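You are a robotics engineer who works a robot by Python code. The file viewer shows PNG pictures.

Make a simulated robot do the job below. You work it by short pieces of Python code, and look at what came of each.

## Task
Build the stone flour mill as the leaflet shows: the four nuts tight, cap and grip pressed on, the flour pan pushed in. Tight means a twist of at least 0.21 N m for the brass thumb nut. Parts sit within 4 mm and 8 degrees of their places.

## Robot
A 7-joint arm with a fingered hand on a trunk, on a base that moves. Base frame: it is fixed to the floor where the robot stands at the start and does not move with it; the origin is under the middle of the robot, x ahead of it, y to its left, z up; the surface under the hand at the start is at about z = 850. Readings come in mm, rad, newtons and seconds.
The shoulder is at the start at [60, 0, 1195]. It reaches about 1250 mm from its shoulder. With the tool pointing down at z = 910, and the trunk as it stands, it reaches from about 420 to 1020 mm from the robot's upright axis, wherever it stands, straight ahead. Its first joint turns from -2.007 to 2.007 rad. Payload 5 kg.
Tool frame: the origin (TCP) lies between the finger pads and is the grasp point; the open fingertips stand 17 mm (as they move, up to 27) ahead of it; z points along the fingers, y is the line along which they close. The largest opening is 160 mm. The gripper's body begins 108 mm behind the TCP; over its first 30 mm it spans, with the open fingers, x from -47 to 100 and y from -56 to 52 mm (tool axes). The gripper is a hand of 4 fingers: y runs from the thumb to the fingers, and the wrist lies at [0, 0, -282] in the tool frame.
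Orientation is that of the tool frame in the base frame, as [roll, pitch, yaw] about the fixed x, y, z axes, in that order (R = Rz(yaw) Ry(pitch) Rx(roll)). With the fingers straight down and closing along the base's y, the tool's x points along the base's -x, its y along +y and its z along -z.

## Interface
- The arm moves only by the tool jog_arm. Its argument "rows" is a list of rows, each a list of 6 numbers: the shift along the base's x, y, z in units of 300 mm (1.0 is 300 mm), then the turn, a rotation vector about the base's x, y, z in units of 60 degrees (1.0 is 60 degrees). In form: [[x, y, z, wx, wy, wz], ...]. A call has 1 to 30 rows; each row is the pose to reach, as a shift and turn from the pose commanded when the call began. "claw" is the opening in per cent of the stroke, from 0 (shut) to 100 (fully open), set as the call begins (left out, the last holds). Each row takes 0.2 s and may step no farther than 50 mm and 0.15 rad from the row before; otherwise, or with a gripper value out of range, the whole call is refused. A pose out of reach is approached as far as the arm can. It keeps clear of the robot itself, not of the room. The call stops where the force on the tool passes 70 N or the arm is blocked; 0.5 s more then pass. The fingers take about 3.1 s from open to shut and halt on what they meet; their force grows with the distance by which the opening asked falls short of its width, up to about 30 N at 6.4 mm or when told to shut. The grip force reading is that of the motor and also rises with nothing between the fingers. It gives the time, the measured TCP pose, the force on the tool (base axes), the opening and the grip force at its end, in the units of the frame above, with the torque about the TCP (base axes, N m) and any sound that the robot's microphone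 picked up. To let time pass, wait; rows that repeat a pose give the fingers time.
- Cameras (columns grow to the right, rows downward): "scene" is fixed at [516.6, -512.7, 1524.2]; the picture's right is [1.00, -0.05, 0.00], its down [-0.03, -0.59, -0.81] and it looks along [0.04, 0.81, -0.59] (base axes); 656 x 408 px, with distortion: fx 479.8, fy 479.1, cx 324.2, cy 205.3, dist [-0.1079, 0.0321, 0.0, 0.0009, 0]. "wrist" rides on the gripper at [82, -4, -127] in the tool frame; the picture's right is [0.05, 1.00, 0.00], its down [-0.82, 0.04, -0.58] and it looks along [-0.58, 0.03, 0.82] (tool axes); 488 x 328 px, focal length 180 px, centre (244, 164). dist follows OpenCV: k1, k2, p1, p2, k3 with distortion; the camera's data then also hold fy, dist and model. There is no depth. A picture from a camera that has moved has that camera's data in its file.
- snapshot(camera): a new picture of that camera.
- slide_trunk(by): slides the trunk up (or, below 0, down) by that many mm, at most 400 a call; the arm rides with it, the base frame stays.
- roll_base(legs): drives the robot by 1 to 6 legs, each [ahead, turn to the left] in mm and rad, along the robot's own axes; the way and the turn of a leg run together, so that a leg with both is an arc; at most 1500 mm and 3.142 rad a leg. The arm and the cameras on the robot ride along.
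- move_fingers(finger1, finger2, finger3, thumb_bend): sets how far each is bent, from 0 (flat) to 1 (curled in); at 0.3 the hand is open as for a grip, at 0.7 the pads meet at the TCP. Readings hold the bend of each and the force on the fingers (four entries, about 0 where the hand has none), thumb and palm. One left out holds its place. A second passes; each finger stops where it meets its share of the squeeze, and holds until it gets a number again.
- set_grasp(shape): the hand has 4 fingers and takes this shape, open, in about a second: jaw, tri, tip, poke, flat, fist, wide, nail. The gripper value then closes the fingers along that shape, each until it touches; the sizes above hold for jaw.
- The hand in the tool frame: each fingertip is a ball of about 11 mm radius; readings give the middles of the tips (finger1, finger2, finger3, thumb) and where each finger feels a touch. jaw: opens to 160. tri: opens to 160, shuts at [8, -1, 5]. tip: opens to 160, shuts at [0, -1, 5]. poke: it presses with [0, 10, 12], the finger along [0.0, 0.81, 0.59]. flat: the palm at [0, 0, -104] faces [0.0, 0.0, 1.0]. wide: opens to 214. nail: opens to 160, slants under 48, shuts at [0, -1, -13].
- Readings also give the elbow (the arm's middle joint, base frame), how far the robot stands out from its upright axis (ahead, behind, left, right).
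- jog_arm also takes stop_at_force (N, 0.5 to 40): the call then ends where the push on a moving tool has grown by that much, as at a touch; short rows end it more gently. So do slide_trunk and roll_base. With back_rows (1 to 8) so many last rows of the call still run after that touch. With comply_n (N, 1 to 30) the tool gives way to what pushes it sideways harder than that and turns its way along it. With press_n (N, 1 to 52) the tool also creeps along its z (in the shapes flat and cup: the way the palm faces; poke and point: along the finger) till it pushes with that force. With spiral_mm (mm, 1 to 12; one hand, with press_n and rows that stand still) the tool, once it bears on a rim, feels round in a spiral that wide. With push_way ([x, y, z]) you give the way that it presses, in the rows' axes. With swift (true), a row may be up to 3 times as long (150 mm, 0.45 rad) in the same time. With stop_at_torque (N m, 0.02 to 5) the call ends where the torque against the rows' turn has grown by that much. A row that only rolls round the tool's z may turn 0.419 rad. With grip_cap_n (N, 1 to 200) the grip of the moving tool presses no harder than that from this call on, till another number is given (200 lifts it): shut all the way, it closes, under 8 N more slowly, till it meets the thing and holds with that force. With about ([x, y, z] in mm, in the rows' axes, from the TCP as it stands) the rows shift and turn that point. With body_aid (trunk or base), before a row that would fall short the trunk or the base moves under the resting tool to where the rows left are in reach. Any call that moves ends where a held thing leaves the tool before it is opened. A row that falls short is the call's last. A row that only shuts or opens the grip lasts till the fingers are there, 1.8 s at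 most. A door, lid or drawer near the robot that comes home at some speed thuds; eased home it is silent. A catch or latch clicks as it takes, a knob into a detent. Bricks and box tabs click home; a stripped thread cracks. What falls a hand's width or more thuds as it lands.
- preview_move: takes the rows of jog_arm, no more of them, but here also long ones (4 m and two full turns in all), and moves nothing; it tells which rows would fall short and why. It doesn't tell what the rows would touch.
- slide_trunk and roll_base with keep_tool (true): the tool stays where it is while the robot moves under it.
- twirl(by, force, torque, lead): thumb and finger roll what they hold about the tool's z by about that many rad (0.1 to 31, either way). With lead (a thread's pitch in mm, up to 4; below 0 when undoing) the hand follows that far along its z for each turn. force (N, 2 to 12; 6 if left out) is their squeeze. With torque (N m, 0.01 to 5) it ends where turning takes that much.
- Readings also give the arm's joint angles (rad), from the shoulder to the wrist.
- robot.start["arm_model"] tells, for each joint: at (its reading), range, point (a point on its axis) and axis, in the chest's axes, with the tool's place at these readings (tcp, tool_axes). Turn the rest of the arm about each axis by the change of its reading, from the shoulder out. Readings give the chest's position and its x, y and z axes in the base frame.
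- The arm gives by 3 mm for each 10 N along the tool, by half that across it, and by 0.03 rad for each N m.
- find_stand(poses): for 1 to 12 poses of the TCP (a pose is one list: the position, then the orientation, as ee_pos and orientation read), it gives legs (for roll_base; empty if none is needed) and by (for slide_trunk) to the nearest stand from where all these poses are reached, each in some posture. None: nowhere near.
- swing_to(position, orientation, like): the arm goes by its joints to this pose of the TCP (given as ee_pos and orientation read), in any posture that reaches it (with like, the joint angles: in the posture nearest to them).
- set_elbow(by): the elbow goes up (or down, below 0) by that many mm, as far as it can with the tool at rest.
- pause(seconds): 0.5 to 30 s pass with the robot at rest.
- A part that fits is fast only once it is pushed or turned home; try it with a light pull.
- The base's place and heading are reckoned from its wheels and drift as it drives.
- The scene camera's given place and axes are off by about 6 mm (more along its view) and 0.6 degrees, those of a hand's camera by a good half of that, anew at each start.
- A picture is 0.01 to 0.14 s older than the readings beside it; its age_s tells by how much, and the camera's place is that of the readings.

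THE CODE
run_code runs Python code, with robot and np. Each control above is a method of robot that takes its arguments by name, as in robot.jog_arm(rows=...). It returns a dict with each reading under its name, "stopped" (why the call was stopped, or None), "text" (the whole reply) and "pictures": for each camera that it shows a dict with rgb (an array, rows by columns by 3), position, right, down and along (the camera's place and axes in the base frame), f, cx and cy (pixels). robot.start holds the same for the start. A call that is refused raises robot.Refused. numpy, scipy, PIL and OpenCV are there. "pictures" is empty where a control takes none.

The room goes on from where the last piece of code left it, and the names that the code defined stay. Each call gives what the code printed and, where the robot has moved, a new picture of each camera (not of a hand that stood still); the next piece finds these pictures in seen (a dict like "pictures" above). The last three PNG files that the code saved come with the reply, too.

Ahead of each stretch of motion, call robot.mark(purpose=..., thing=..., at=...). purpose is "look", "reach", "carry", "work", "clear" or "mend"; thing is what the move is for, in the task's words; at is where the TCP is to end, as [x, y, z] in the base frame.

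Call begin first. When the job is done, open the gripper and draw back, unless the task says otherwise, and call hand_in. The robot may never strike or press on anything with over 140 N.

Request:
begin()

```text
The code runs in /workdir/runs/start0.
clock: 0.0
ee_pos: [451.9, 450.5, 1091.9]
orientation: [3.141, -0.001, -3.141]
wrist_force: [-0.1, 0.4, 0.2]
ft_torque: [0.03, 0.03, 0.0]
grip_width: 160.0
grip_force: 0.1
shape: jaw
bend: [0.3, 0.3, 0.3, 0.3]
finger forces: [0.0, 0.0, 0.0, 0.0, 0.0, 0.0]
fingertips: [[30.4, 90.6, 7.2], [0.0, 90.2, 7.6], [-30.0, 90.5, 7.6], [0.1, -91.8, 4.3]]
joint angles: [-0.539, 0.396, 0.389, 1.915, -0.194, 0.866, -0.545]
elbow: [250.5, 132.5, 1638.2]
trunk travel left (down, up): [-550.0, 440.0]
robot x, y, heading: [-3.8, -1.0, -0.002]
stands out: [517.0, 310.0, 554.0, 350.0]
chest position: [0.4, 1.4, 1194.2]
chest axes: [[1.0, 0.0, -0.0001], [0.0, 1.0, -0.0002], [0.0001, 0.0002, 1.0]]
at 0 s; pictures: scene, wrist
```

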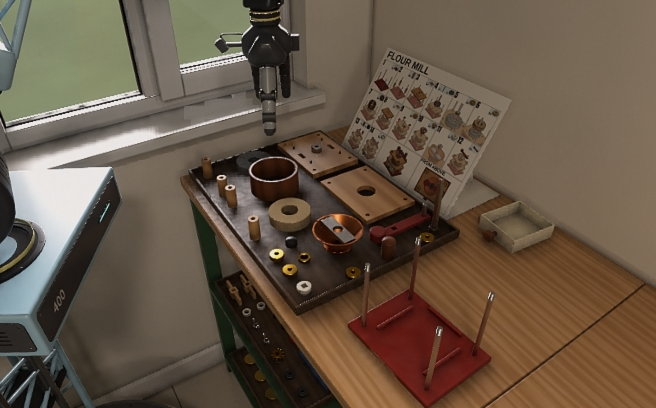

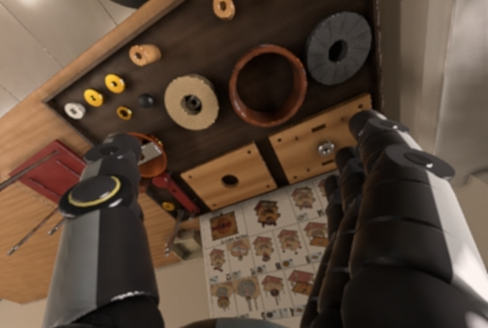

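```python
import numpy as np, cv2
from PIL import Image
print(robot.start.keys())
for k,v in robot.start.items():
    if k not in('pictures','text'): print(k,v)
P=robot.start['pictures']
for c in P:
    print(c,{k:(v if k!='rgb' else v.shape) for k,v in P[c].items()})
def up(img,box,s,name):
    x0,y0,x1,y1=box
    im=Image.fromarray(np.asarray(img).astype(np.uint8)).crop(box).resize((int((x1-x0)*s),int((y1-y0)*s)),Image.LANCZOS)
    im.save(name)
up(P['scene']['rgb'],(335,40,520,220),6,'a.png')
up(P['scene']['rgb'],(180,120,470,320),4.5,'b.png')
up(P['wrist']['rgb'],(0,0,488,328),3,'c.png')
```

```text
dict_keys(['stopped', 'text', 'clock', 'ee_pos', 'orientation', 'wrist_force', 'ft_torque', 'grip_width', 'grip_force', 'shape', 'bend', 'finger forces', 'fingertips', 'joint angles', 'elbow', 'trunk travel left (down, up)', 'robot x, y, heading', 'stands out', 'chest position', 'chest axes', 'pictures', 'arm_model'])
stopped None
clock 0.0
ee_pos [451.9, 450.5, 1091.9]
orientation [3.141, -0.001, -3.141]
wrist_force [-0.1, 0.4, 0.2]
ft_torque [0.03, 0.03, 0.0]
grip_width 160.0
grip_force 0.1
shape jaw
bend [0.3, 0.3, 0.3, 0.3]
finger forces [0.0, 0.0, 0.0, 0.0, 0.0, 0.0]
fingertips [[30.4, 90.6, 7.2], [0.0, 90.2, 7.6], [-30.0, 90.5, 7.6], [0.1, -91.8, 4.3]]
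joint angles [-0.539, 0.396, 0.389, 1.915, -0.194, 0.866, -0.545]
elbow [250.5, 132.5, 1638.2]
trunk travel left (down, up) [-550.0, 440.0]
robot x, y, heading [-3.8, -1.0, -0.002]
stands out [517.0, 310.0, 554.0, 350.0]
chest position [0.4, 1.4, 1194.2]
chest axes [[1.0, 0.0, -0.0001], [0.0, 1.0, -0.0002], [0.0001, 0.0002, 1.0]]
arm_model {'at': [-0.53861, 0.39602, 0.38868, 1.9155, -0.19303, 0.86621, -0.54507], 'range': [[-1.95477, 1.95477], [-0.31416, 2.70526], [-2.56563, 2.56563], [0.03491, 2.56563], [-2.86234, 2.86234], [-2.00713, 2.00713], [-3.00197, 3.00197]], 'point': [[59.9, -0.3, -99.9], [59.9, -0.3, 0.1], [109.5, 29.3, 138.3], [248.5, 131.4, 445.3], [328.1, 246.6, 382.1], [451.8, 450.8, 179.2], [451.9, 450.8, 109.2]], 'axis': [[0.0001, 0.0002, -1.0], [-0.5129, 0.8584, 0.0002], [0.3311, 0.1976, 0.9227], [-0.7748, 0.6151, 0.1463], [0.395, 0.6516, -0.6476], [-0.8551, 0.5184, 0.0], [0.0001, 0.0002, -1.0]], 'slides': [False, False, False, False, False, False, False], 'tcp': [451.9, 450.9, -102.6], 'tool_axes': [[-1.0, 0.0, -0.0001], [0.0, 1.0, 0.0002], [0.0001, 0.0002, -1.0]]}
scene {'position': array([ 516.6, -512.7, 1524.2]), 'right': array([ 0.9985, -0.0541,  0.    ]), 'down': array([-0.0319, -0.589 , -0.8075]), 'along': array([ 0.0437,  0.8063, -0.5899]), 'f': 479.8, 'cx': 324.2, 'cy': 205.3, 'fy': 479.1, 'dist': array([-0.1079,  0.0321,  0.    ,  0.0009,  0.    ]), 'model': 'radial', 'age_s': 0.031, 'rgb': (408, 656, 3)}
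wrist {'position': array([ 370.5,  447.1, 1218.8]), 'right': array([-0.0519,  0.9987, -0.0014]), 'down': array([0.8159, 0.0432, 0.5766]), 'along': array([ 0.5758,  0.0288, -0.8171]), 'f': 179.8, 'cx': 244.0, 'cy': 164.0, 'age_s': 0.051, 'rgb': (328, 488, 3)}
at 0 s; pictures: a.png, b.png, c.png
```

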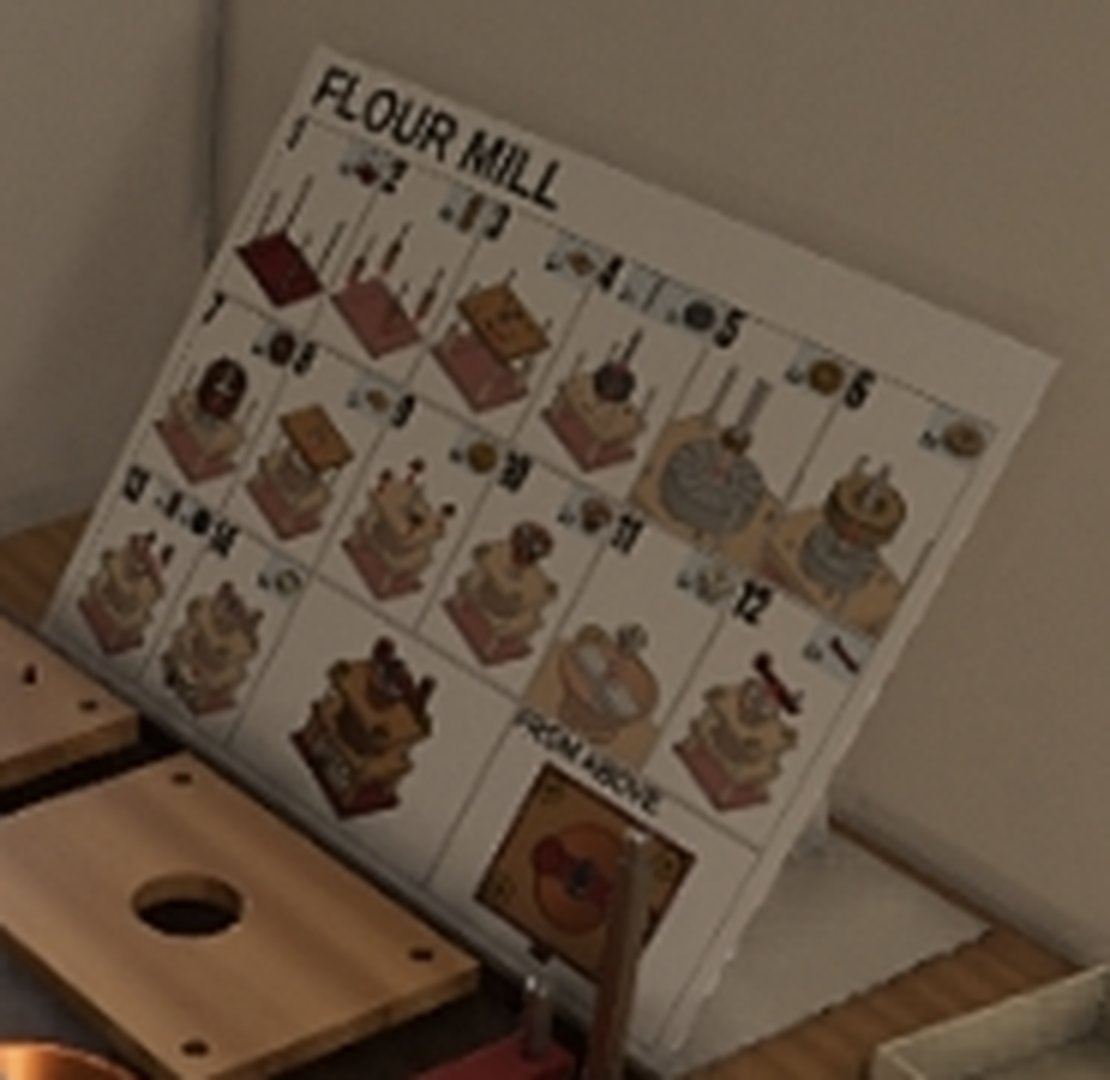

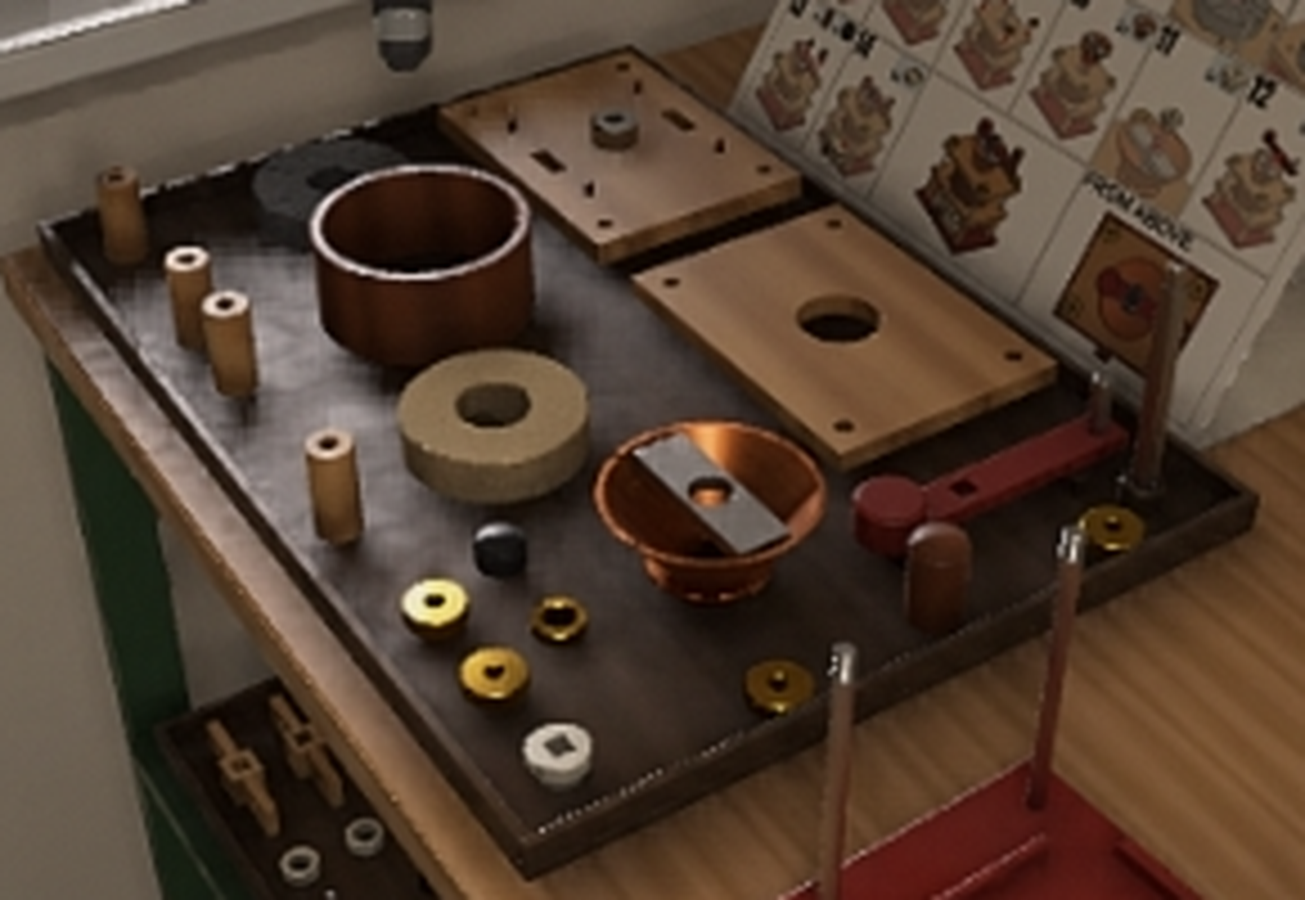

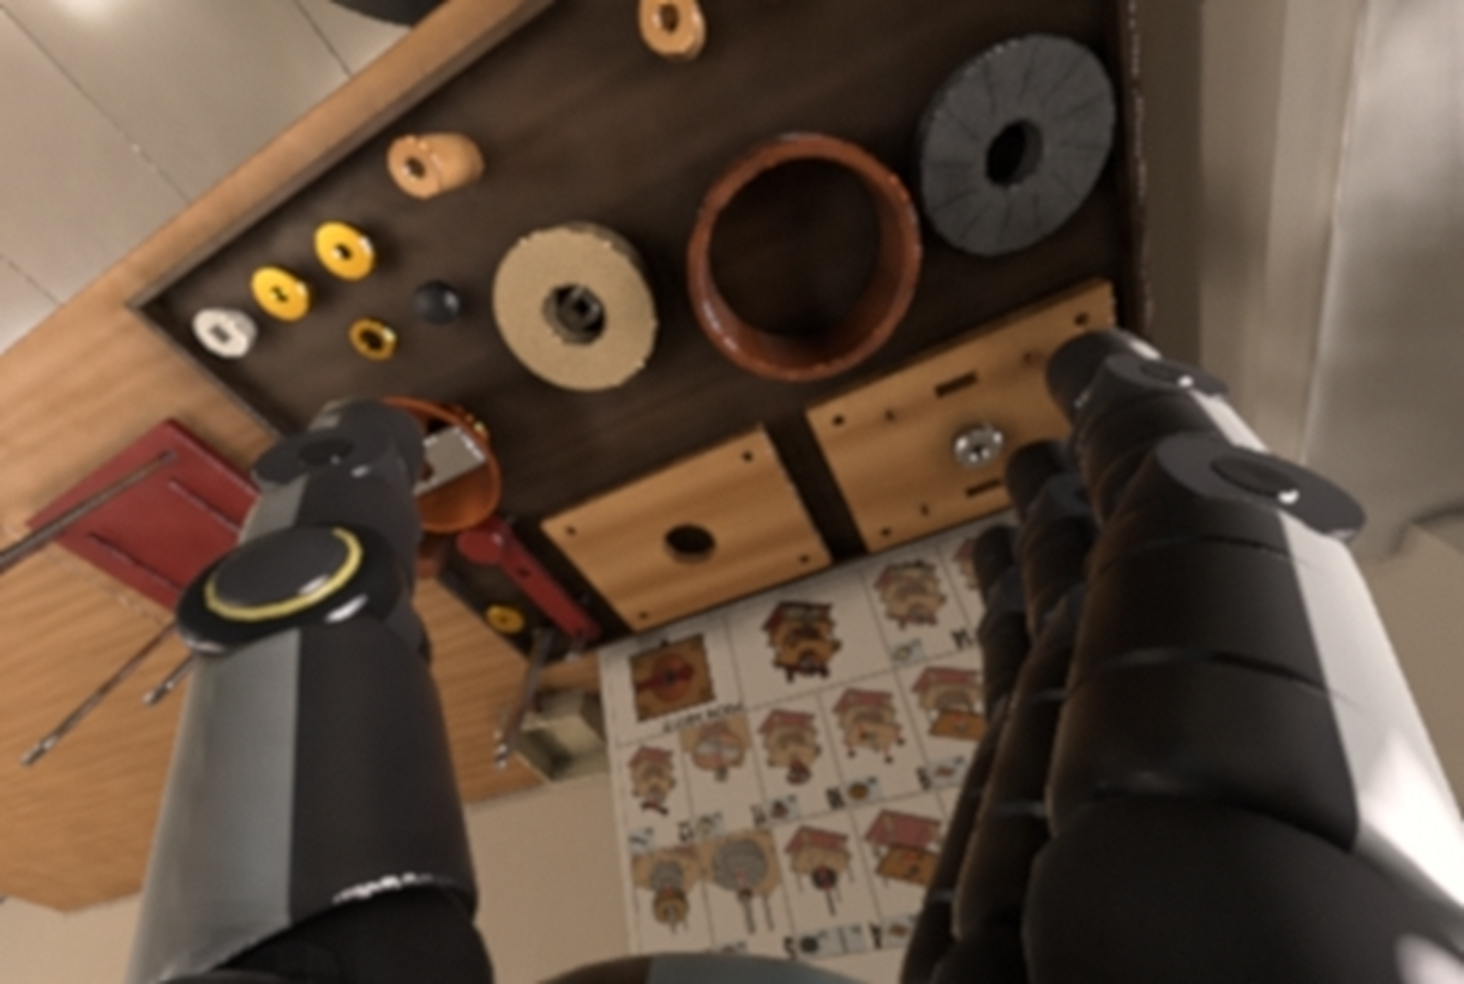

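```python
def avg(cam,n=12):
    ims=[];last=None
    for i in range(n):
        r=robot.snapshot(camera=cam)
        last=r['pictures'][cam]
        ims.append(last['rgb'].astype(np.float32))
    d=dict(last); d['rgb']=np.mean(ims,0); d['std']=np.std(ims,0).mean()
    return d
S0=avg('scene',16); W0=avg('wrist',16)
print(S0['std'],W0['std'])
r=robot.snapshot(camera='scene'); print(r['text'], r.keys())
def up(img,box,s,name,gam=1.0,gain=1.0,grid=None):
    x0,y0,x1,y1=box
    a=np.asarray(img).astype(np.float32)
    M=np.array([[s,0,-x0*s+ (s-1)/2],[0,s,-y0*s+(s-1)/2]],np.float32)
    o=cv2.warpAffine(a,M,(int((x1-x0)*s),int((y1-y0)*s)),flags=cv2.INTER_CUBIC)
    o=(np.clip(o*gain/255,0,1)**gam*255).astype(np.uint8)
    if grid:
        o=o.copy()
        for x in range((x0//grid+1)*grid,x1,grid):
            X=int((x-x0)*s+(s-1)/2); cv2.line(o,(X,0),(X,12),(0,255,255),1); cv2.putText(o,str(x),(X-12,26),0,0.4,(0,255,255),1)
            for y in range((y0//grid+1)*grid,y1,grid):
                Y=int((y-y0)*s+(s-1)/2); cv2.circle(o,(X,Y),1,(0,255,255),-1)
        for y in range((y0//grid+1)*grid,y1,grid):
            Y=int((y-y0)*s+(s-1)/2); cv2.line(o,(0,Y),(12,Y),(0,255,255),1); cv2.putText(o,str(y),(14,Y+4),0,0.4,(0,255,255),1)
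    if name: Image.fromarray(o).save(name)
    return o
src=np.float32([[388,47.5],[512,99.5],[447,221],[340,149]])
dst=np.float32([[0,0],[1400,0],[1400,1100],[0,1100]])
H=cv2.getPerspectiveTransform(src,dst)
o=cv2.warpPerspective(S0['rgb'],H,(1400,1100),flags=cv2.INTER_CUBIC)
Image.fromarray(np.clip(o*1.8,0,255).astype(np.uint8)).save('a.png')
up(S0['rgb'],(330,180,570,408),5,'b.png',0.8,1.2,20)
up(S0['rgb'],(180,120,470,320),5,'c.png',0.7,1.2,20)
```

```text
0.7284079 4.1431694
taken dict_keys(['stopped', 'text', 'taken', 'pictures'])
at 0 s; pictures: a.png, b.png, c.png
```

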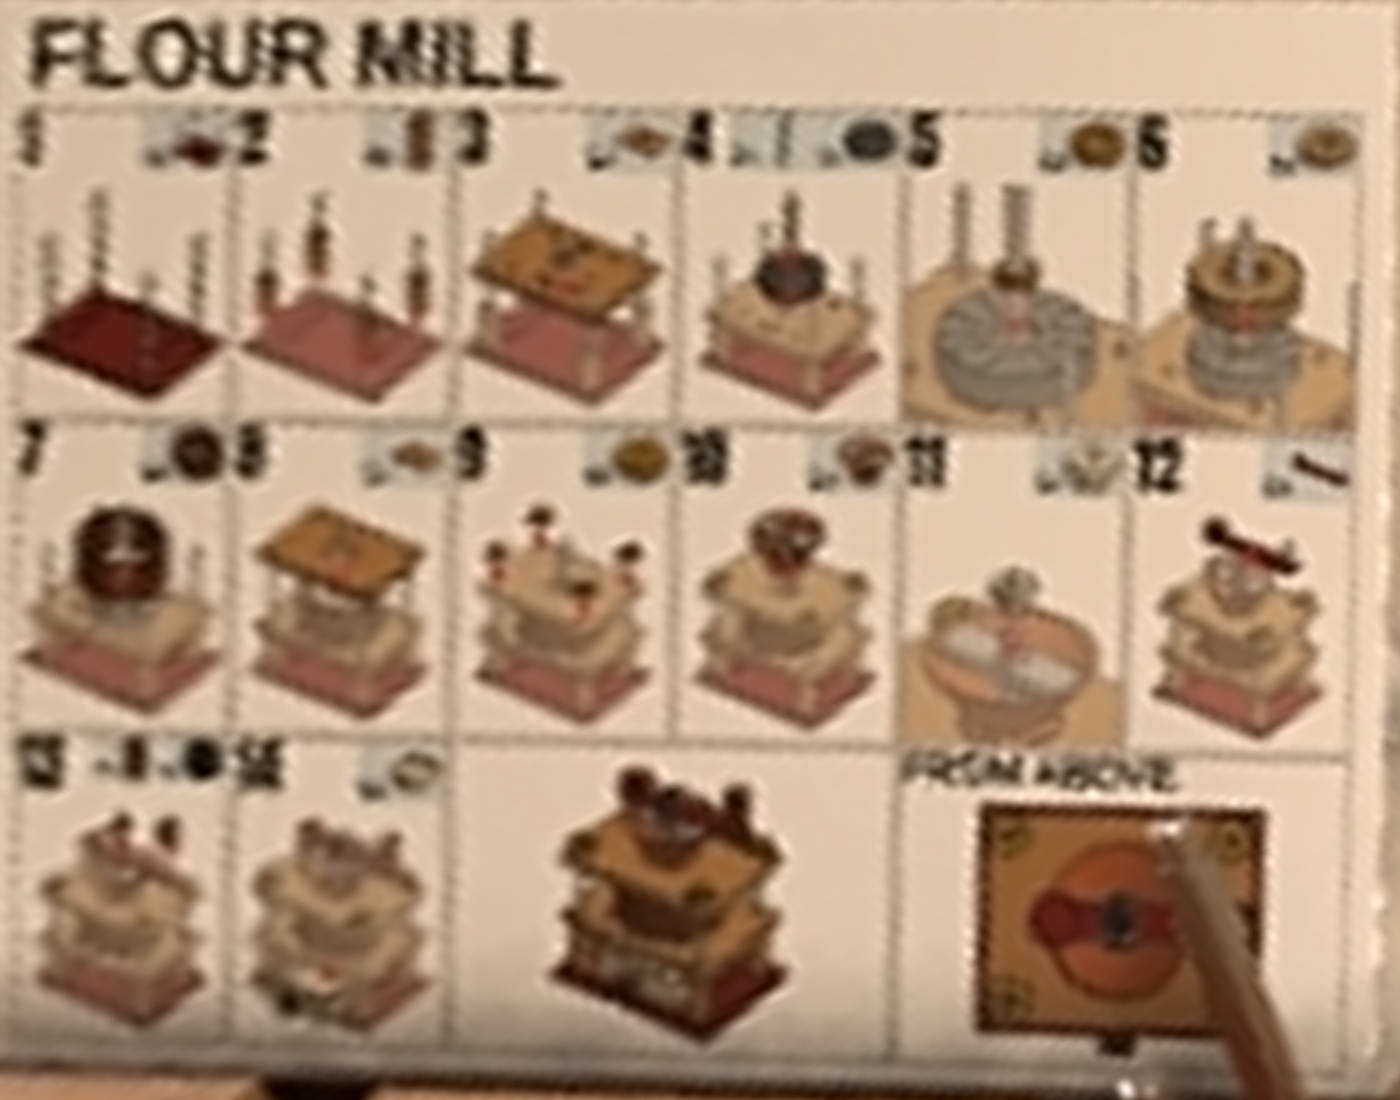

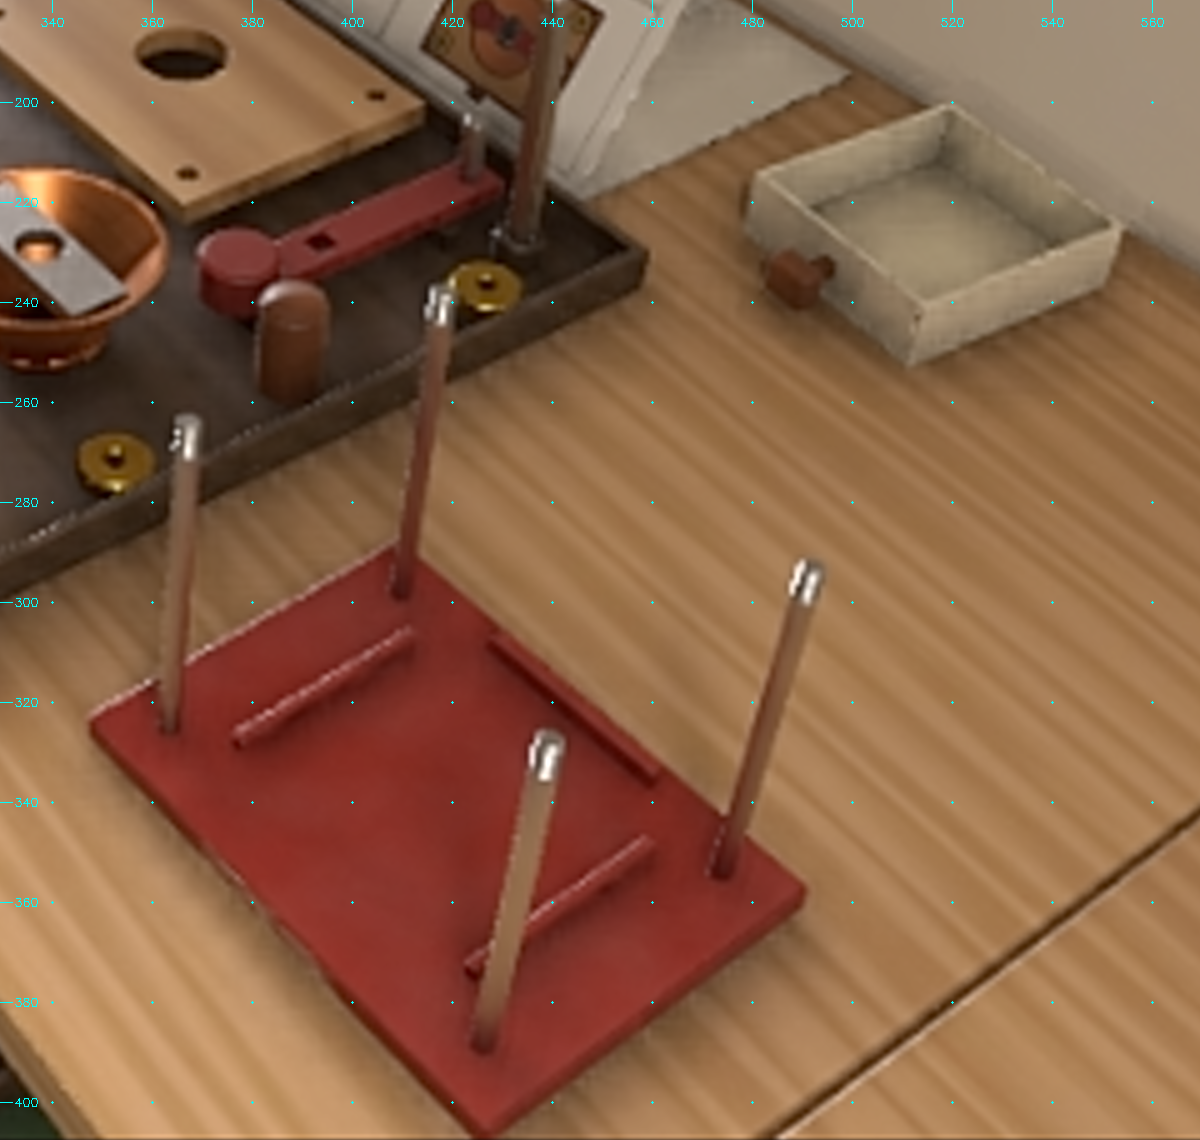

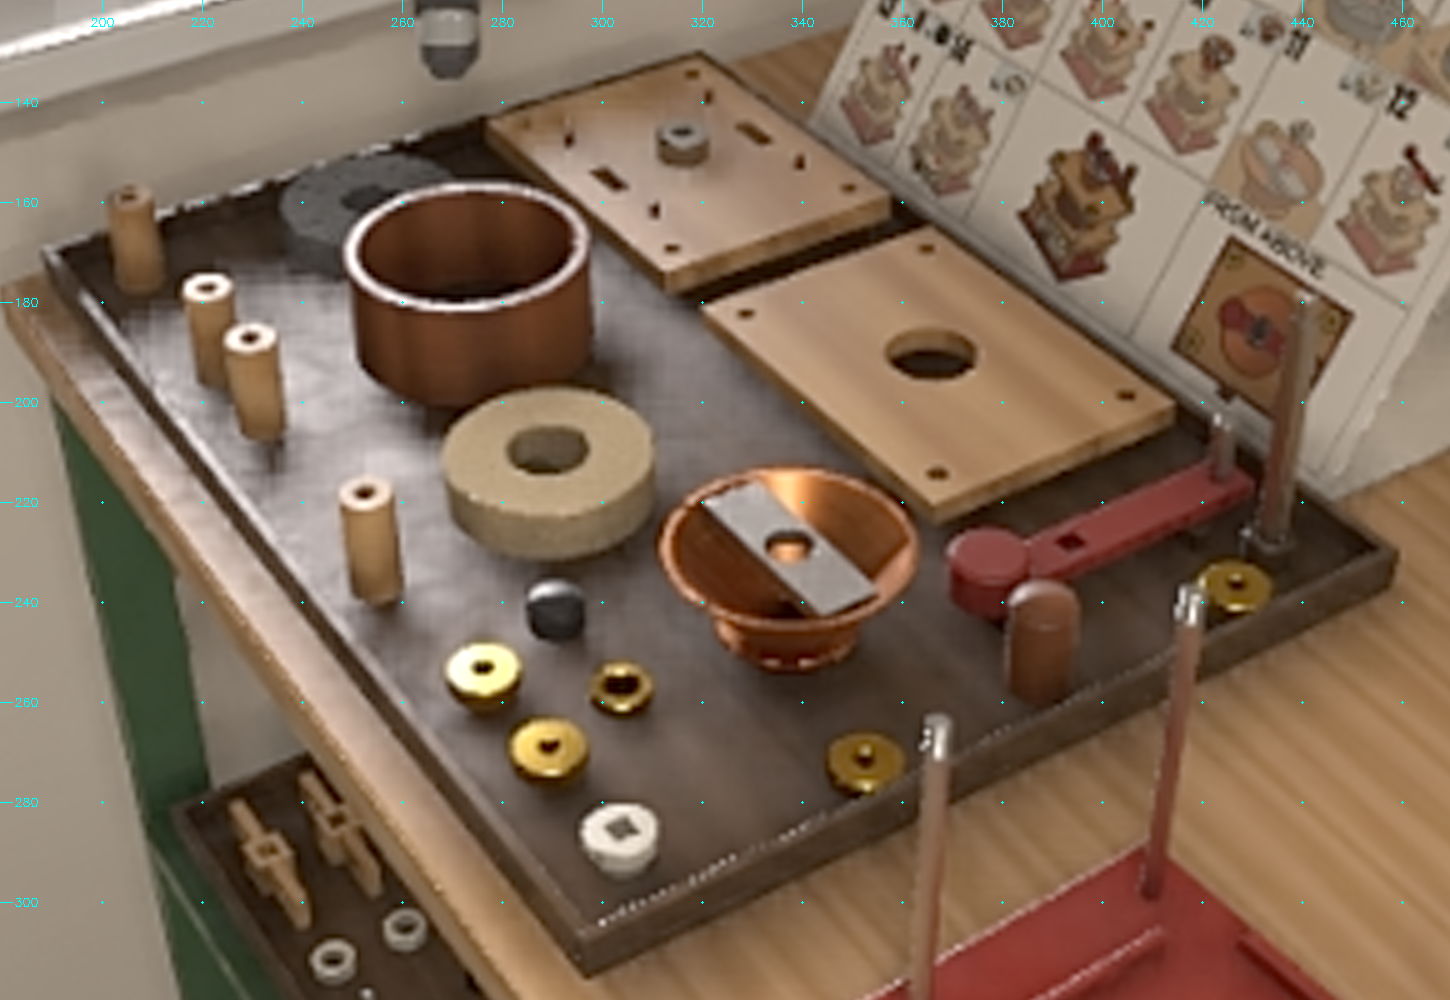

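```python
from scipy.spatial.transform import Rotation as Rot
from scipy.optimize import least_squares
np.set_printoptions(precision=1,suppress=True,linewidth=150)
def ray(c,uv):
    u,v=uv
    fy=c.get('fy',c['f'])
    x=(u-c['cx'])/c['f']; y=(v-c['cy'])/fy
    if 'dist' in c:
        K=np.array([[c['f'],0,c['cx']],[0,fy,c['cy']],[0,0,1.]])
        x,y=cv2.undistortPointsIter(np.array([[[u,v]]],float),K,np.array(c['dist'],float),None,None,(3,50,1e-9))[0,0]
    d=np.array(c['along'])+x*np.array(c['right'])+y*np.array(c['down'])
    return np.array(c['position'],float),d/np.linalg.norm(d)
def proj(c,p):
    p=np.atleast_2d(np.array(p,float))-np.array(c['position'])
    z=p@np.array(c['along']); x=p@np.array(c['right'])/z; y=p@np.array(c['down'])/z
    if 'dist' in c:
        k1,k2,p1,p2,k3=c['dist']; r2=x*x+y*y; f=1+k1*r2+k2*r2*r2+k3*r2**3
        x,y=x*f+2*p1*x*y+p2*(r2+2*x*x), y*f+p1*(r2+2*y*y)+2*p2*x*y
    return np.squeeze(np.stack([c['cx']+c['f']*x,c['cy']+c.get('fy',c['f'])*y],-1))
def atz(c,uv,z):
    o,d=ray(c,uv); return o+d*(z-o[2])/d[2]
def tri(obs):
    A=np.zeros((3,3));b=np.zeros(3)
    for c,uv in obs:
        o,d=ray(c,uv); M=np.eye(3)-np.outer(d,d); A+=M;b+=M@o
    p=np.linalg.solve(A,b)
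    return p,[np.round(proj(c,p)-np.array(uv),1).tolist() for c,uv in obs]
up(W0['rgb'],(0,0,244,170),6,'a.png',0.8,1.1,20)
up(W0['rgb'],(200,0,444,190),6,'b.png',0.8,1.1,20)
up(W0['rgb'],(0,120,244,300),6,'c.png',0.8,1.1,20)
```

```text
at 0 s; pictures: a.png, b.png, c.png
```

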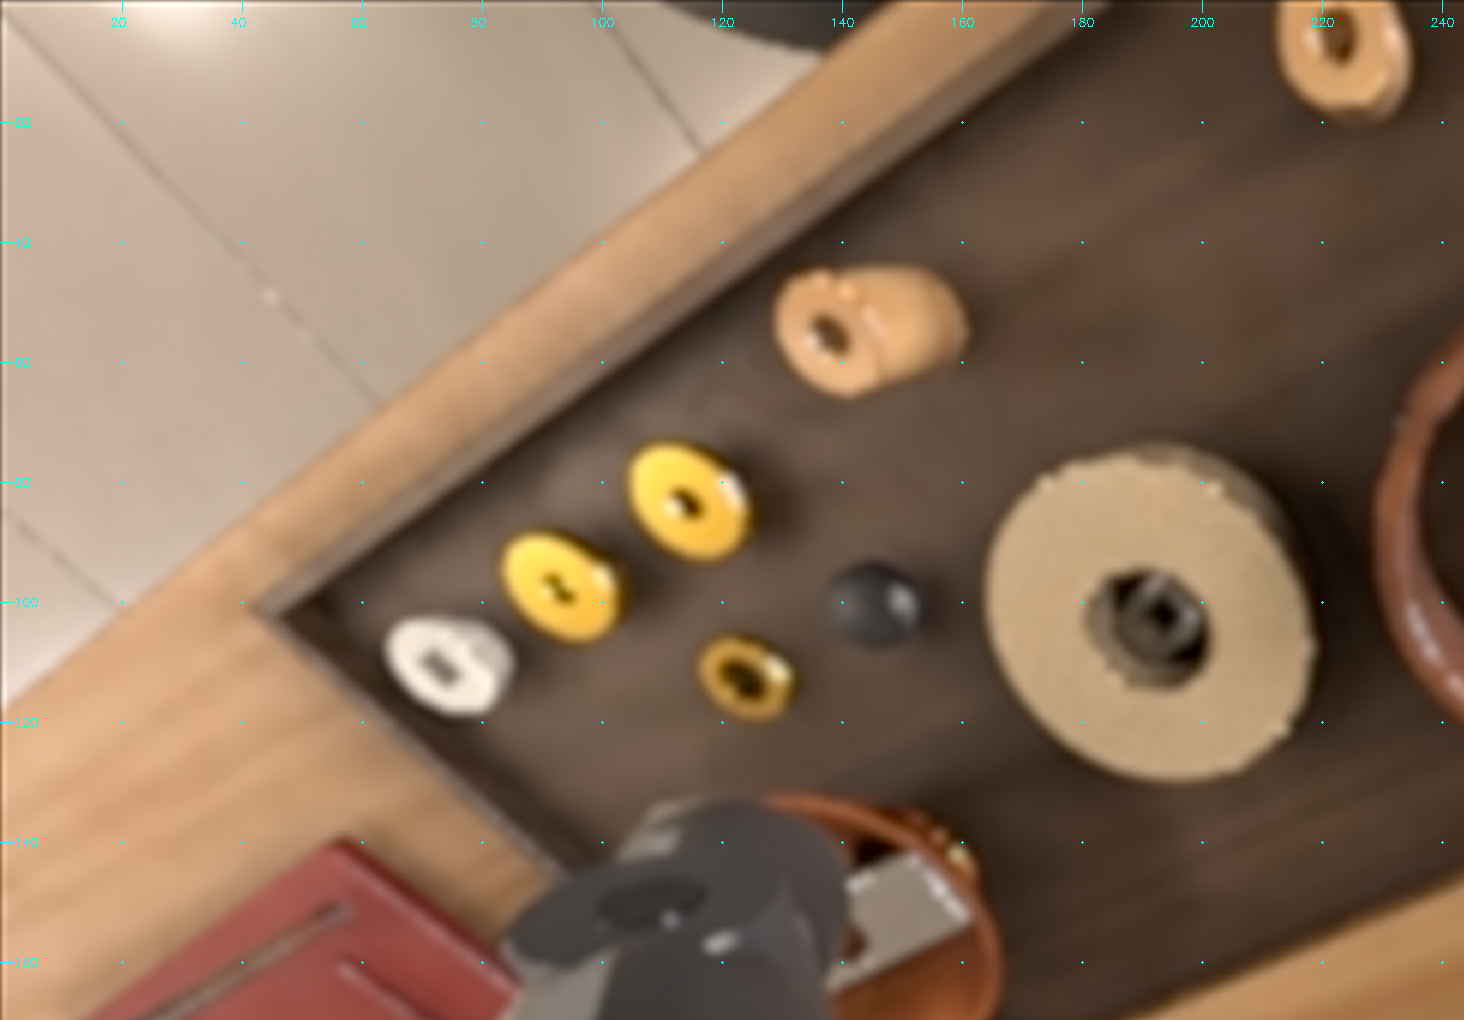

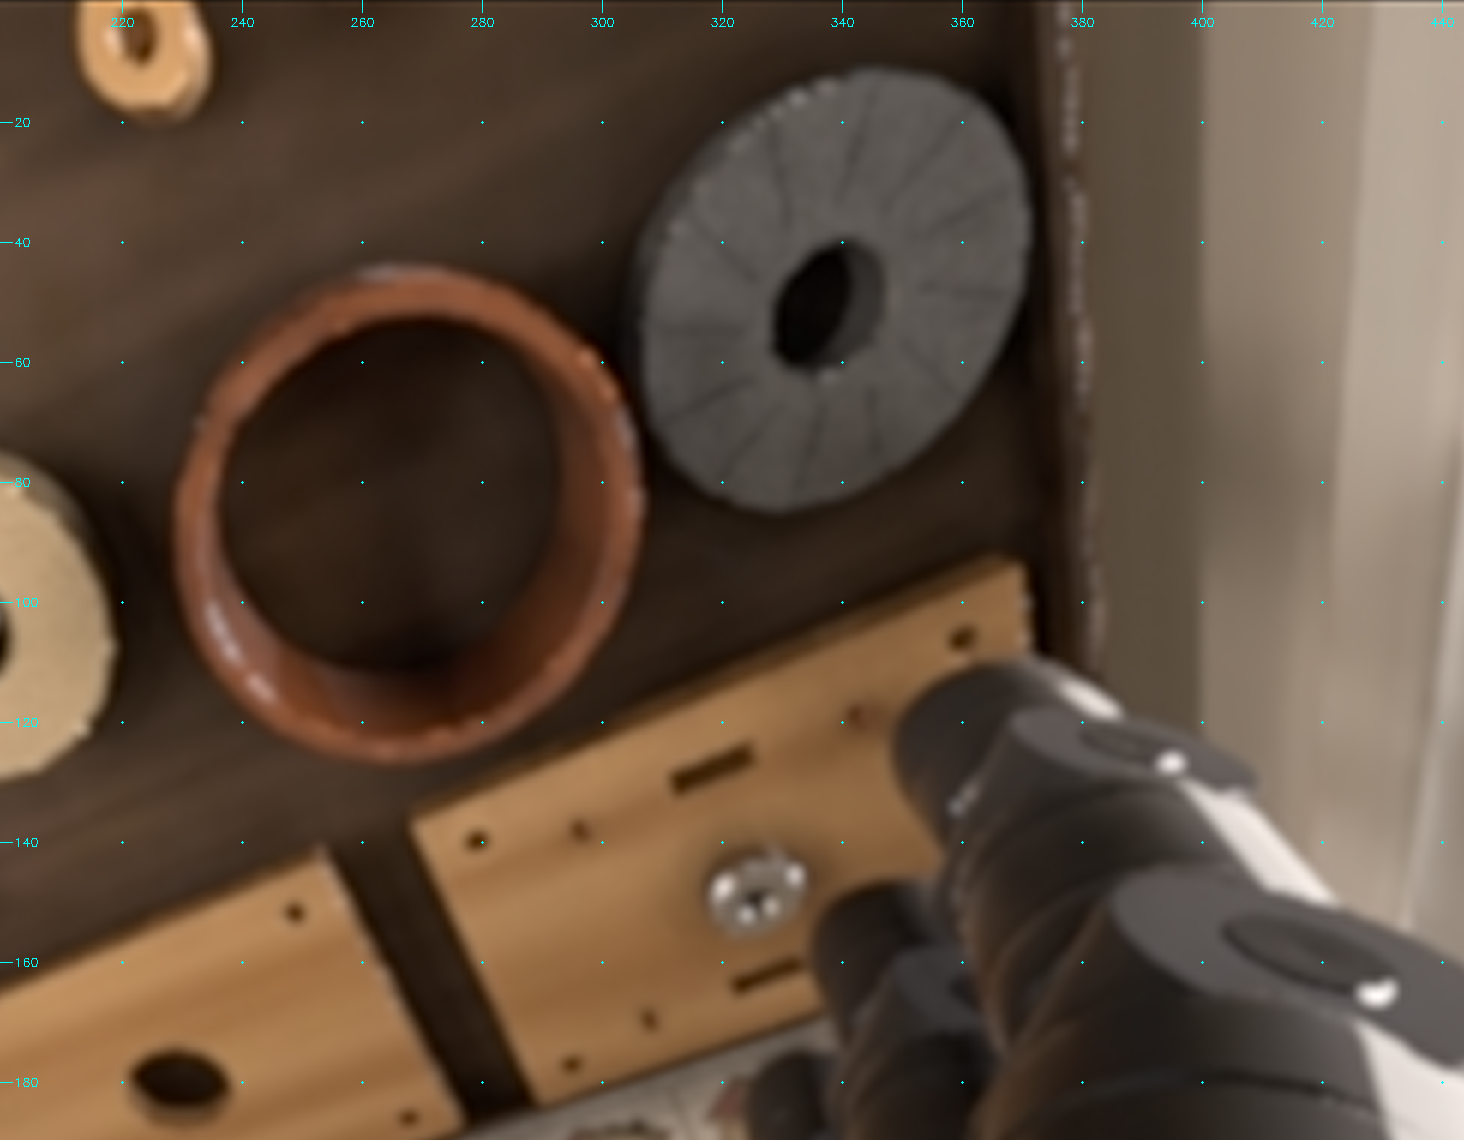

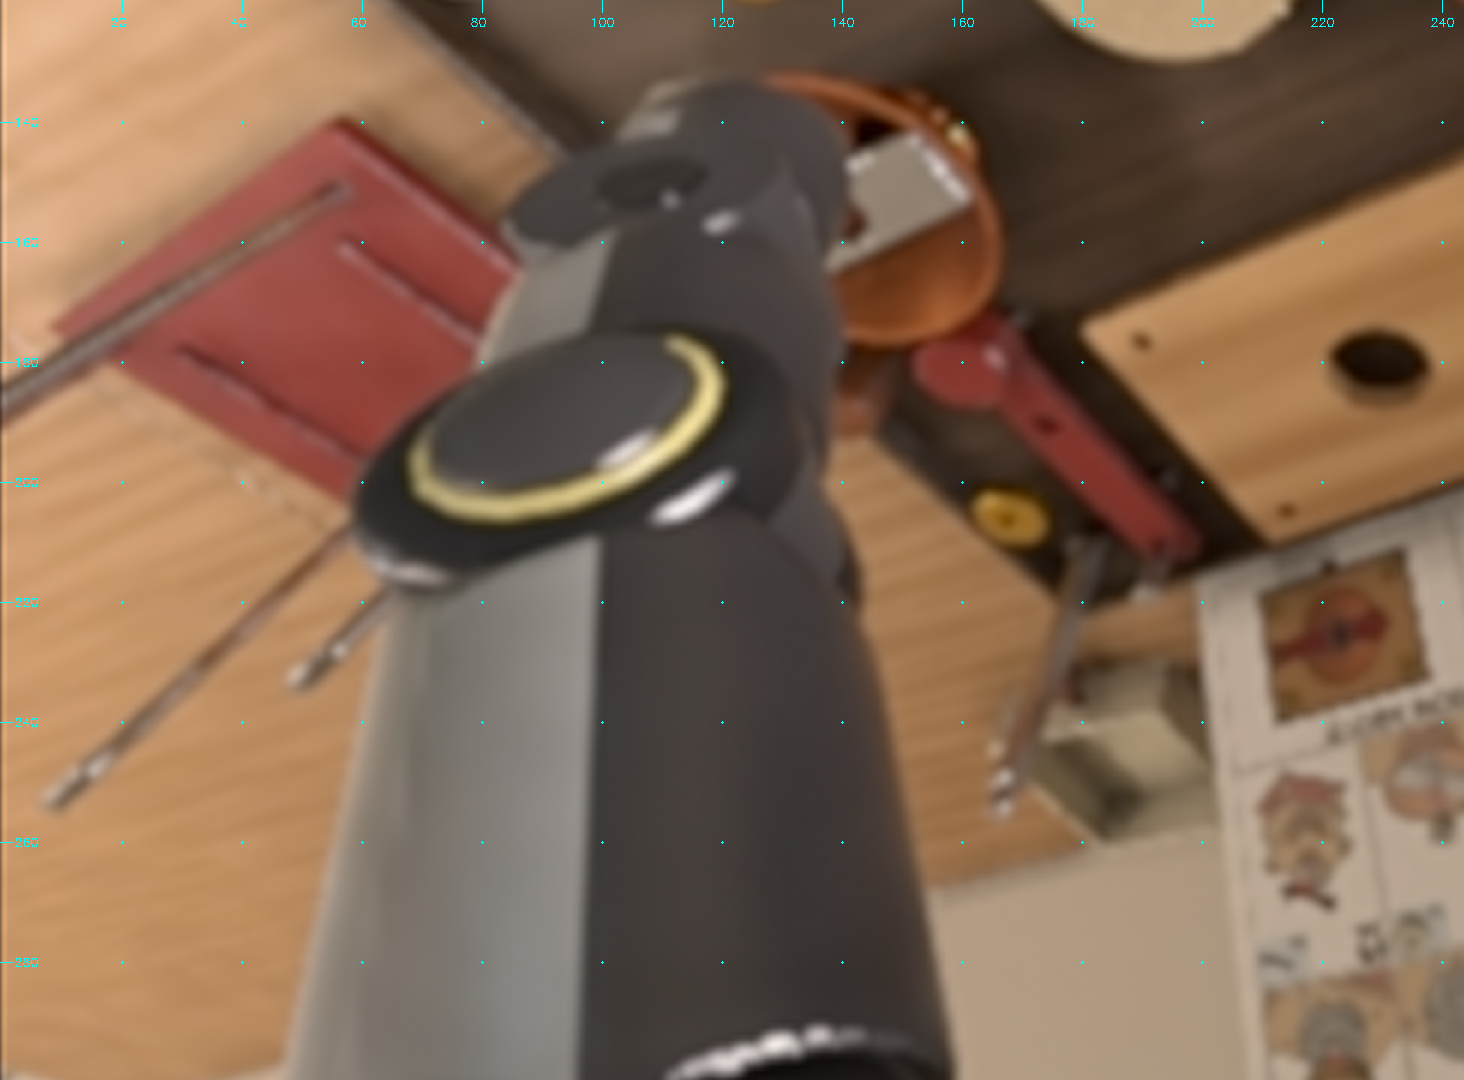

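```python
def z2(X,Y,x0,y0,s): return (x0+(X-(s-1)/2)/s, y0+(Y-(s-1)/2)/s)
sc=lambda X,Y:z2(X,Y,180,120,5); sb=lambda X,Y:z2(X,Y,330,180,5)
wa=lambda X,Y:z2(X,Y,0,0,6); wb=lambda X,Y:z2(X,Y,200,0,6); wc=lambda X,Y:z2(X,Y,0,120,6)
M0={'sl1':(sc(365,492),wa(828,336)),'sl2':(sc(251,337),wa(1338,41)),
'nutA':(sc(483,667),wa(684,505)),'nutB':(sc(548,746),wa(558,588)),'nutD':(sc(1235,582),wc(1008,518)),
'white':(sc(620,828),wa(441,667)),'ring':(sc(621,683),wa(744,680)),'runner':(sc(547,449),wa(1149,629)),
't1':(sc(745,314),wb(295,912)),'t2':(sc(927,248),wb(408,1117)),'t3':(sc(1126,395),wc(1287,511)),'t4':(sc(937,473),wc(1141,342)),'tc':(sc(931,354),wc(1380,369)),
'd1':(sc(672,248),wb(476,840)),'d2':(sc(849,188),wb(572,1064)),'d4':(sc(527,124),wb(962,637)),'boss':(sc(682,131),wb(757,897)),
'crankhole':(sc(1071,541),wc(1047,424)),'crankwt':(sc(988,551),wc(960,373)),'crankpin':(sc(1222,415),wc(1145,598)),'spindle':(sc(1305,295),wc(1000,812)),
'rodNLb':(sb(169,730),wc(345,190)),'rodFLt':(sb(440,291),wc(297,682)),'rodFRt':(sb(808,568),wc(52,802)),'baseNL':(sb(90,722),wc(336,125)),'baseNR':(sb(486,1130),wc(52,328)),
'casing':(sc(468,246),wb(408,515)),'bed':(sc(366,198),wb(829,305)),'traycorner':(sc(588,938),wa(262,607))}
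T0={}
for k,(a,b) in M0.items():
    p,e=tri([(S0,a),(W0,b)]); T0[k]=p; print(k,p,e)
```

```text
sl1 [405.2 290.9 908.6] [[-2.0, 0.3], [1.2, 3.2]]
sl2 [343.3 417.3 905.3] [[-1.9, 0.0], [0.4, 4.3]]
nutA [454.8 217.3 873.1] [[-1.9, 0.5], [1.0, 2.4]]
nutB [481.4 169.3 873.3] [[-2.0, 0.6], [1.1, 2.2]]
nutD [773.4 251.7 873.4] [[-0.9, 0.9], [0.2, 0.9]]
white [508.5 121.7 874.8] [[-2.1, 0.7], [1.1, 2.1]]
ring [510.9 212.3 865.8] [[-1.7, 0.7], [0.8, 1.9]]
runner [481.4 353.8 880.7] [[-1.3, 0.5], [0.5, 1.8]]
t1 [579.7 468.4 874.9] [[-0.4, 0.3], [0.1, 0.5]]
t2 [676.8 522.9 876.4] [[-0.1, 0.1], [0.1, 0.1]]
t3 [752.5 384.1 879.2] [[-0.2, 0.3], [0.1, 0.3]]
t4 [656.4 329.2 878.8] [[-0.5, 0.4], [0.2, 0.6]]
tc [666.4 426.1 876.9] [[-0.2, 0.2], [0.1, 0.3]]
d1 [546.1 530.7 875.5] [[-0.4, 0.3], [0.1, 0.5]]
d2 [643.3 585.7 876.7] [[0.1, -0.1], [-0.0, -0.1]]
d4 [469.2 677.5 868.8] [[-0.6, 0.4], [0.1, 1.0]]
boss [555.9 630.3 888.5] [[-0.1, 0.1], [0.1, 0.2]]
crankhole [708.3 281.5 875.5] [[-0.7, 0.6], [0.2, 0.7]]
crankwt [667.7 258.6 890.3] [[-0.8, 0.7], [0.2, 0.9]]
crankpin [780.2 323.6 909.5] [[-0.5, 0.6], [0.1, 0.6]]
spindle [796.4 286.4 997.5] [[0.0, -0.0], [-0.0, -0.1]]
rodNLb [611.   27.8 864.5] [[-1.8, 0.9], [0.7, 1.5]]
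rodFLt [ 702.7   85.  1012.4] [[-0.8, 0.8], [0.1, 0.9]]
rodFRt [ 784.1  -46.8 1012.5] [[-1.2, 1.2], [0.1, 1.1]]
baseNL [584.3  36.  861.1] [[-1.8, 0.8], [0.8, 1.5]]
baseNR [ 687.6 -132.3  865.1] [[-2.4, 1.3], [0.7, 1.5]]
casing [439.7 490.1 903.8] [[-2.6, 0.9], [0.4, 4.3]]
bed [382.9 602.5 868.4] [[-0.9, 0.2], [-0.2, 1.8]]
traycorner [494.5  71.1 871. ] [[-2.9, 0.8], [1.8, 2.9]]
at 0 s; pictures: none, as the robot has not moved
```

```python
def Rm(o): return Rot.from_euler('xyz',o).as_matrix()
def rv(v): return Rot.from_rotvec(v).as_matrix()
def camR(c): 
    M=np.array([c['right'],c['down'],c['along']],float).T
    U,_,Vt=np.linalg.svd(M); return U@Vt
CAL={'s':np.zeros(6),'w':np.zeros(6)}
def cc(c,cal=None):
    cal=cal or CAL
    x=cal['s' if 'dist' in c else 'w']
    R0=camR(c); R=R0@rv(x[3:6]*1e-3)
    d=dict(c); d['position']=np.array(c['position'])+R0@x[:3]; d['right'],d['down'],d['along']=R.T
    return d
IM={'S0':S0,'W0':W0}
OBS=[]
for k,(a,b) in M0.items():
    if k in('casing','bed','traycorner','crankpin','spindle','rodNLb','baseNR'): s=1.2
    else: s=0.4
    OBS+= [(k,'S0',a,s),(k,'W0',b,s)]
def BA(OBS,extra=None,verbose=True):
    names=sorted(set(o[0] for o in OBS))
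    names=[n for n in names if sum(o[0]==n for o in OBS)>=2]
    O=[o for o in OBS if o[0] in names]
    p0=[tri([(cc(IM[o[1]]),o[2]) for o in O if o[0]==n])[0] for n in names]
    x0=np.r_[CAL['s'],CAL['w'],np.ravel(p0)]
    idx={n:i for i,n in enumerate(names)}
    ims=sorted(set(o[1] for o in O))
    grp={i:(np.array([idx[o[0]] for o in O if o[1]==i]),np.array([o[2] for o in O if o[1]==i]),np.array([o[3] for o in O if o[1]==i])) for i in ims}
    def f(x):
        cal={'s':x[:6],'w':x[6:12]}; Pn=x[12:].reshape(-1,3); r=[]
        for i in ims:
            ii,uv,s=grp[i]
            r.append(((np.atleast_2d(proj(cc(IM[i],cal),Pn[ii]))-uv)/s[:,None]).ravel())
        r.append(x[:6]/np.array([4,4,7,7,7,7])); r.append(x[6:12]/np.array([2.5,2.5,4,4,4,4]))
        if extra: r.append(np.array(extra({n:Pn[idx[n]] for n in names},cal),float))
        return np.concatenate(r)
    s=least_squares(f,x0,loss='soft_l1',f_scale=1.5)
    x=s.x; CAL['s']=x[:6]; CAL['w']=x[6:12]
    Pn={n:x[12:].reshape(-1,3)[idx[n]] for n in names}
    cov=np.linalg.inv(s.jac.T@s.jac); sd=np.sqrt(np.diag(cov))
    print('cal s',CAL['s'],sd[:6]); print('cal w',CAL['w'],sd[6:12],'cost',s.cost,len(s.fun))
    if verbose:
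        for n in names: print(n,Pn[n],[(o[1],np.round(proj(cc(IM[o[1]]),Pn[n])-o[2],1).tolist()) for o in O if o[0]==n])
    return Pn
def ex0(P,cal):
    r=[]
    for g in (['sl1','sl2'],['nutA','nutB','nutD'],['t1','t2','t3','t4','tc'],['d1','d2','d4'],['rodFLt','rodFRt'],['baseNL','baseNR']):
        r+=[(P[a][2]-P[g[0]][2])/0.3 for a in g[1:]]
    return r
PT=BA(OBS,ex0)
TH=np.radians(30.5); U=np.array([np.cos(TH),np.sin(TH),0]); V=np.array([-np.sin(TH),np.cos(TH),0]); Z=np.array([0,0,1.])
def ortho(c,z,u0,u1,v0,v1,s,name=None,gam=0.75,gain=1.15,grid=50,Uv=None):
    Uu,Vv=(U,V) if Uv is None else Uv
    vs=np.arange(v1,v0,-1/s); us=np.arange(u1,u0,-1/s)
    VV,UU=np.meshgrid(vs,us)
    Pw=UU.reshape(-1,1)*Uu+VV.reshape(-1,1)*Vv+Z*z
    uv=proj(cc(c),Pw).reshape(len(us),len(vs),2).astype(np.float32)
    o=cv2.remap(np.asarray(c['rgb'],np.float32),uv[...,0],uv[...,1],cv2.INTER_CUBIC)
    o=(np.clip(o*gain/255,0,1)**gam*255).astype(np.uint8).copy()
    if grid:
        for v in np.arange(np.ceil(v0/grid)*grid,v1,grid):
            X=int(round((v1-v)*s)); cv2.putText(o,'%d'%v,(X-12,14),0,0.4,(0,255,255),1)
            for u in np.arange(np.ceil(u0/grid)*grid,u1,grid): cv2.circle(o,(X,int(round((u1-u)*s))),1,(0,255,255),-1)
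        for u in np.arange(np.ceil(u0/grid)*grid,u1,grid): cv2.putText(o,'%d'%u,(2,int((u1-u)*s)+4),0,0.4,(0,255,255),1)
    if name: Image.fromarray(o).save(name)
    return o
ortho(S0,PT['t1'][2],420,1080,-520,420,1.5,'a.png');ortho(W0,PT['t1'][2],420,1080,-520,420,1.5,'b.png');
```

```text
cal s [-2.  -0.3 -1.5  5.4 -4.8  6.1] [3.5 3.3 6.7 3.  3.4 3.8]
cal w [-0.   0.5  1.6 -2.1 -0.5 -2.7] [2.5 2.4 3.5 3.3 3.2 3.1] cost 8.162526824993718 139
baseNL [580.7  40.7 865.3] [('S0', [0.1, -0.2]), ('W0', [-0.1, -0.1])]
baseNR [ 684.5 -127.6  865.3] [('S0', [-0.1, 0.7]), ('W0', [1.1, -0.5])]
bed [381.3 593.3 884.9] [('S0', [0.5, -0.1]), ('W0', [-0.0, -0.3])]
boss [548.7 621.5 902.6] [('S0', [-0.1, 0.1]), ('W0', [0.0, 0.1])]
casing [433.9 487.  915.9] [('S0', [-2.3, 0.5]), ('W0', [0.2, 1.0])]
crankhole [702.5 284.5 881.4] [('S0', [-0.0, 0.0]), ('W0', [0.0, 0.1])]
crankpin [773.9 326.  914.9] [('S0', [-0.1, 0.2]), ('W0', [0.1, 0.2])]
crankwt [662.4 261.9 896. ] [('S0', [-0.1, 0.0]), ('W0', [0.0, 0.1])]
d1 [540.  526.8 887.7] [('S0', [0.1, -0.1]), ('W0', [-0.0, -0.1])]
d2 [635.6 580.9 887.7] [('S0', [0.1, -0.0]), ('W0', [0.0, -0.2])]
d4 [463.7 663.1 887.7] [('S0', [-0.3, 0.0]), ('W0', [0.0, 0.2])]
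nutA [451.7 220.9 879. ] [('S0', [0.0, 0.1]), ('W0', [0.1, -0.0])]
nutB [478.1 173.4 879. ] [('S0', [-0.0, -0.1]), ('W0', [-0.0, 0.0])]
nutD [767.6 254.9 879. ] [('S0', [-0.2, 0.1]), ('W0', [0.0, 0.5])]
ring [507.1 216.1 871.9] [('S0', [-0.1, 0.0]), ('W0', [0.0, 0.1])]
rodFLt [ 698.9   90.2 1014.3] [('S0', [0.0, 0.2]), ('W0', [0.1, -0.2])]
rodFRt [ 780.9  -41.9 1014.2] [('S0', [0.0, -0.2]), ('W0', [-0.2, 0.1])]
rodNLb [607.4  32.5 868.3] [('S0', [0.0, -0.0]), ('W0', [-0.0, -0.1])]
runner [477.4 355.6 889.2] [('S0', [-0.0, 0.0]), ('W0', [0.0, 0.0])]
sl1 [402.5 293.7 915.3] [('S0', [0.0, 0.1]), ('W0', [0.1, -0.0])]
sl2 [342.  417.2 915.3] [('S0', [0.3, -0.2]), ('W0', [-0.1, -0.1])]
spindle [ 790.7  289.5 1001.2] [('S0', [0.1, -0.2]), ('W0', [-0.1, -0.3])]
t1 [573.4 467.  885.6] [('S0', [0.1, -0.2]), ('W0', [-0.1, -0.1])]
t2 [669.4 520.7 885.6] [('S0', [0.1, 0.1]), ('W0', [0.1, -0.1])]
t3 [745.7 385.5 885.6] [('S0', [0.1, 0.0]), ('W0', [0.0, -0.1])]
t4 [650.5 331.5 885.6] [('S0', [0.1, -0.1]), ('W0', [-0.0, -0.1])]
tc [659.5 426.2 885.6] [('S0', [0.0, -0.2]), ('W0', [-0.1, -0.1])]
traycorner [491.4  75.2 875.7] [('S0', [-0.7, 0.2]), ('W0', [0.1, 0.7])]
white [505.2 126.1 879.7] [('S0', [-0.1, 0.0]), ('W0', [0.0, 0.1])]
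at 0 s; pictures: a.png, b.png
```

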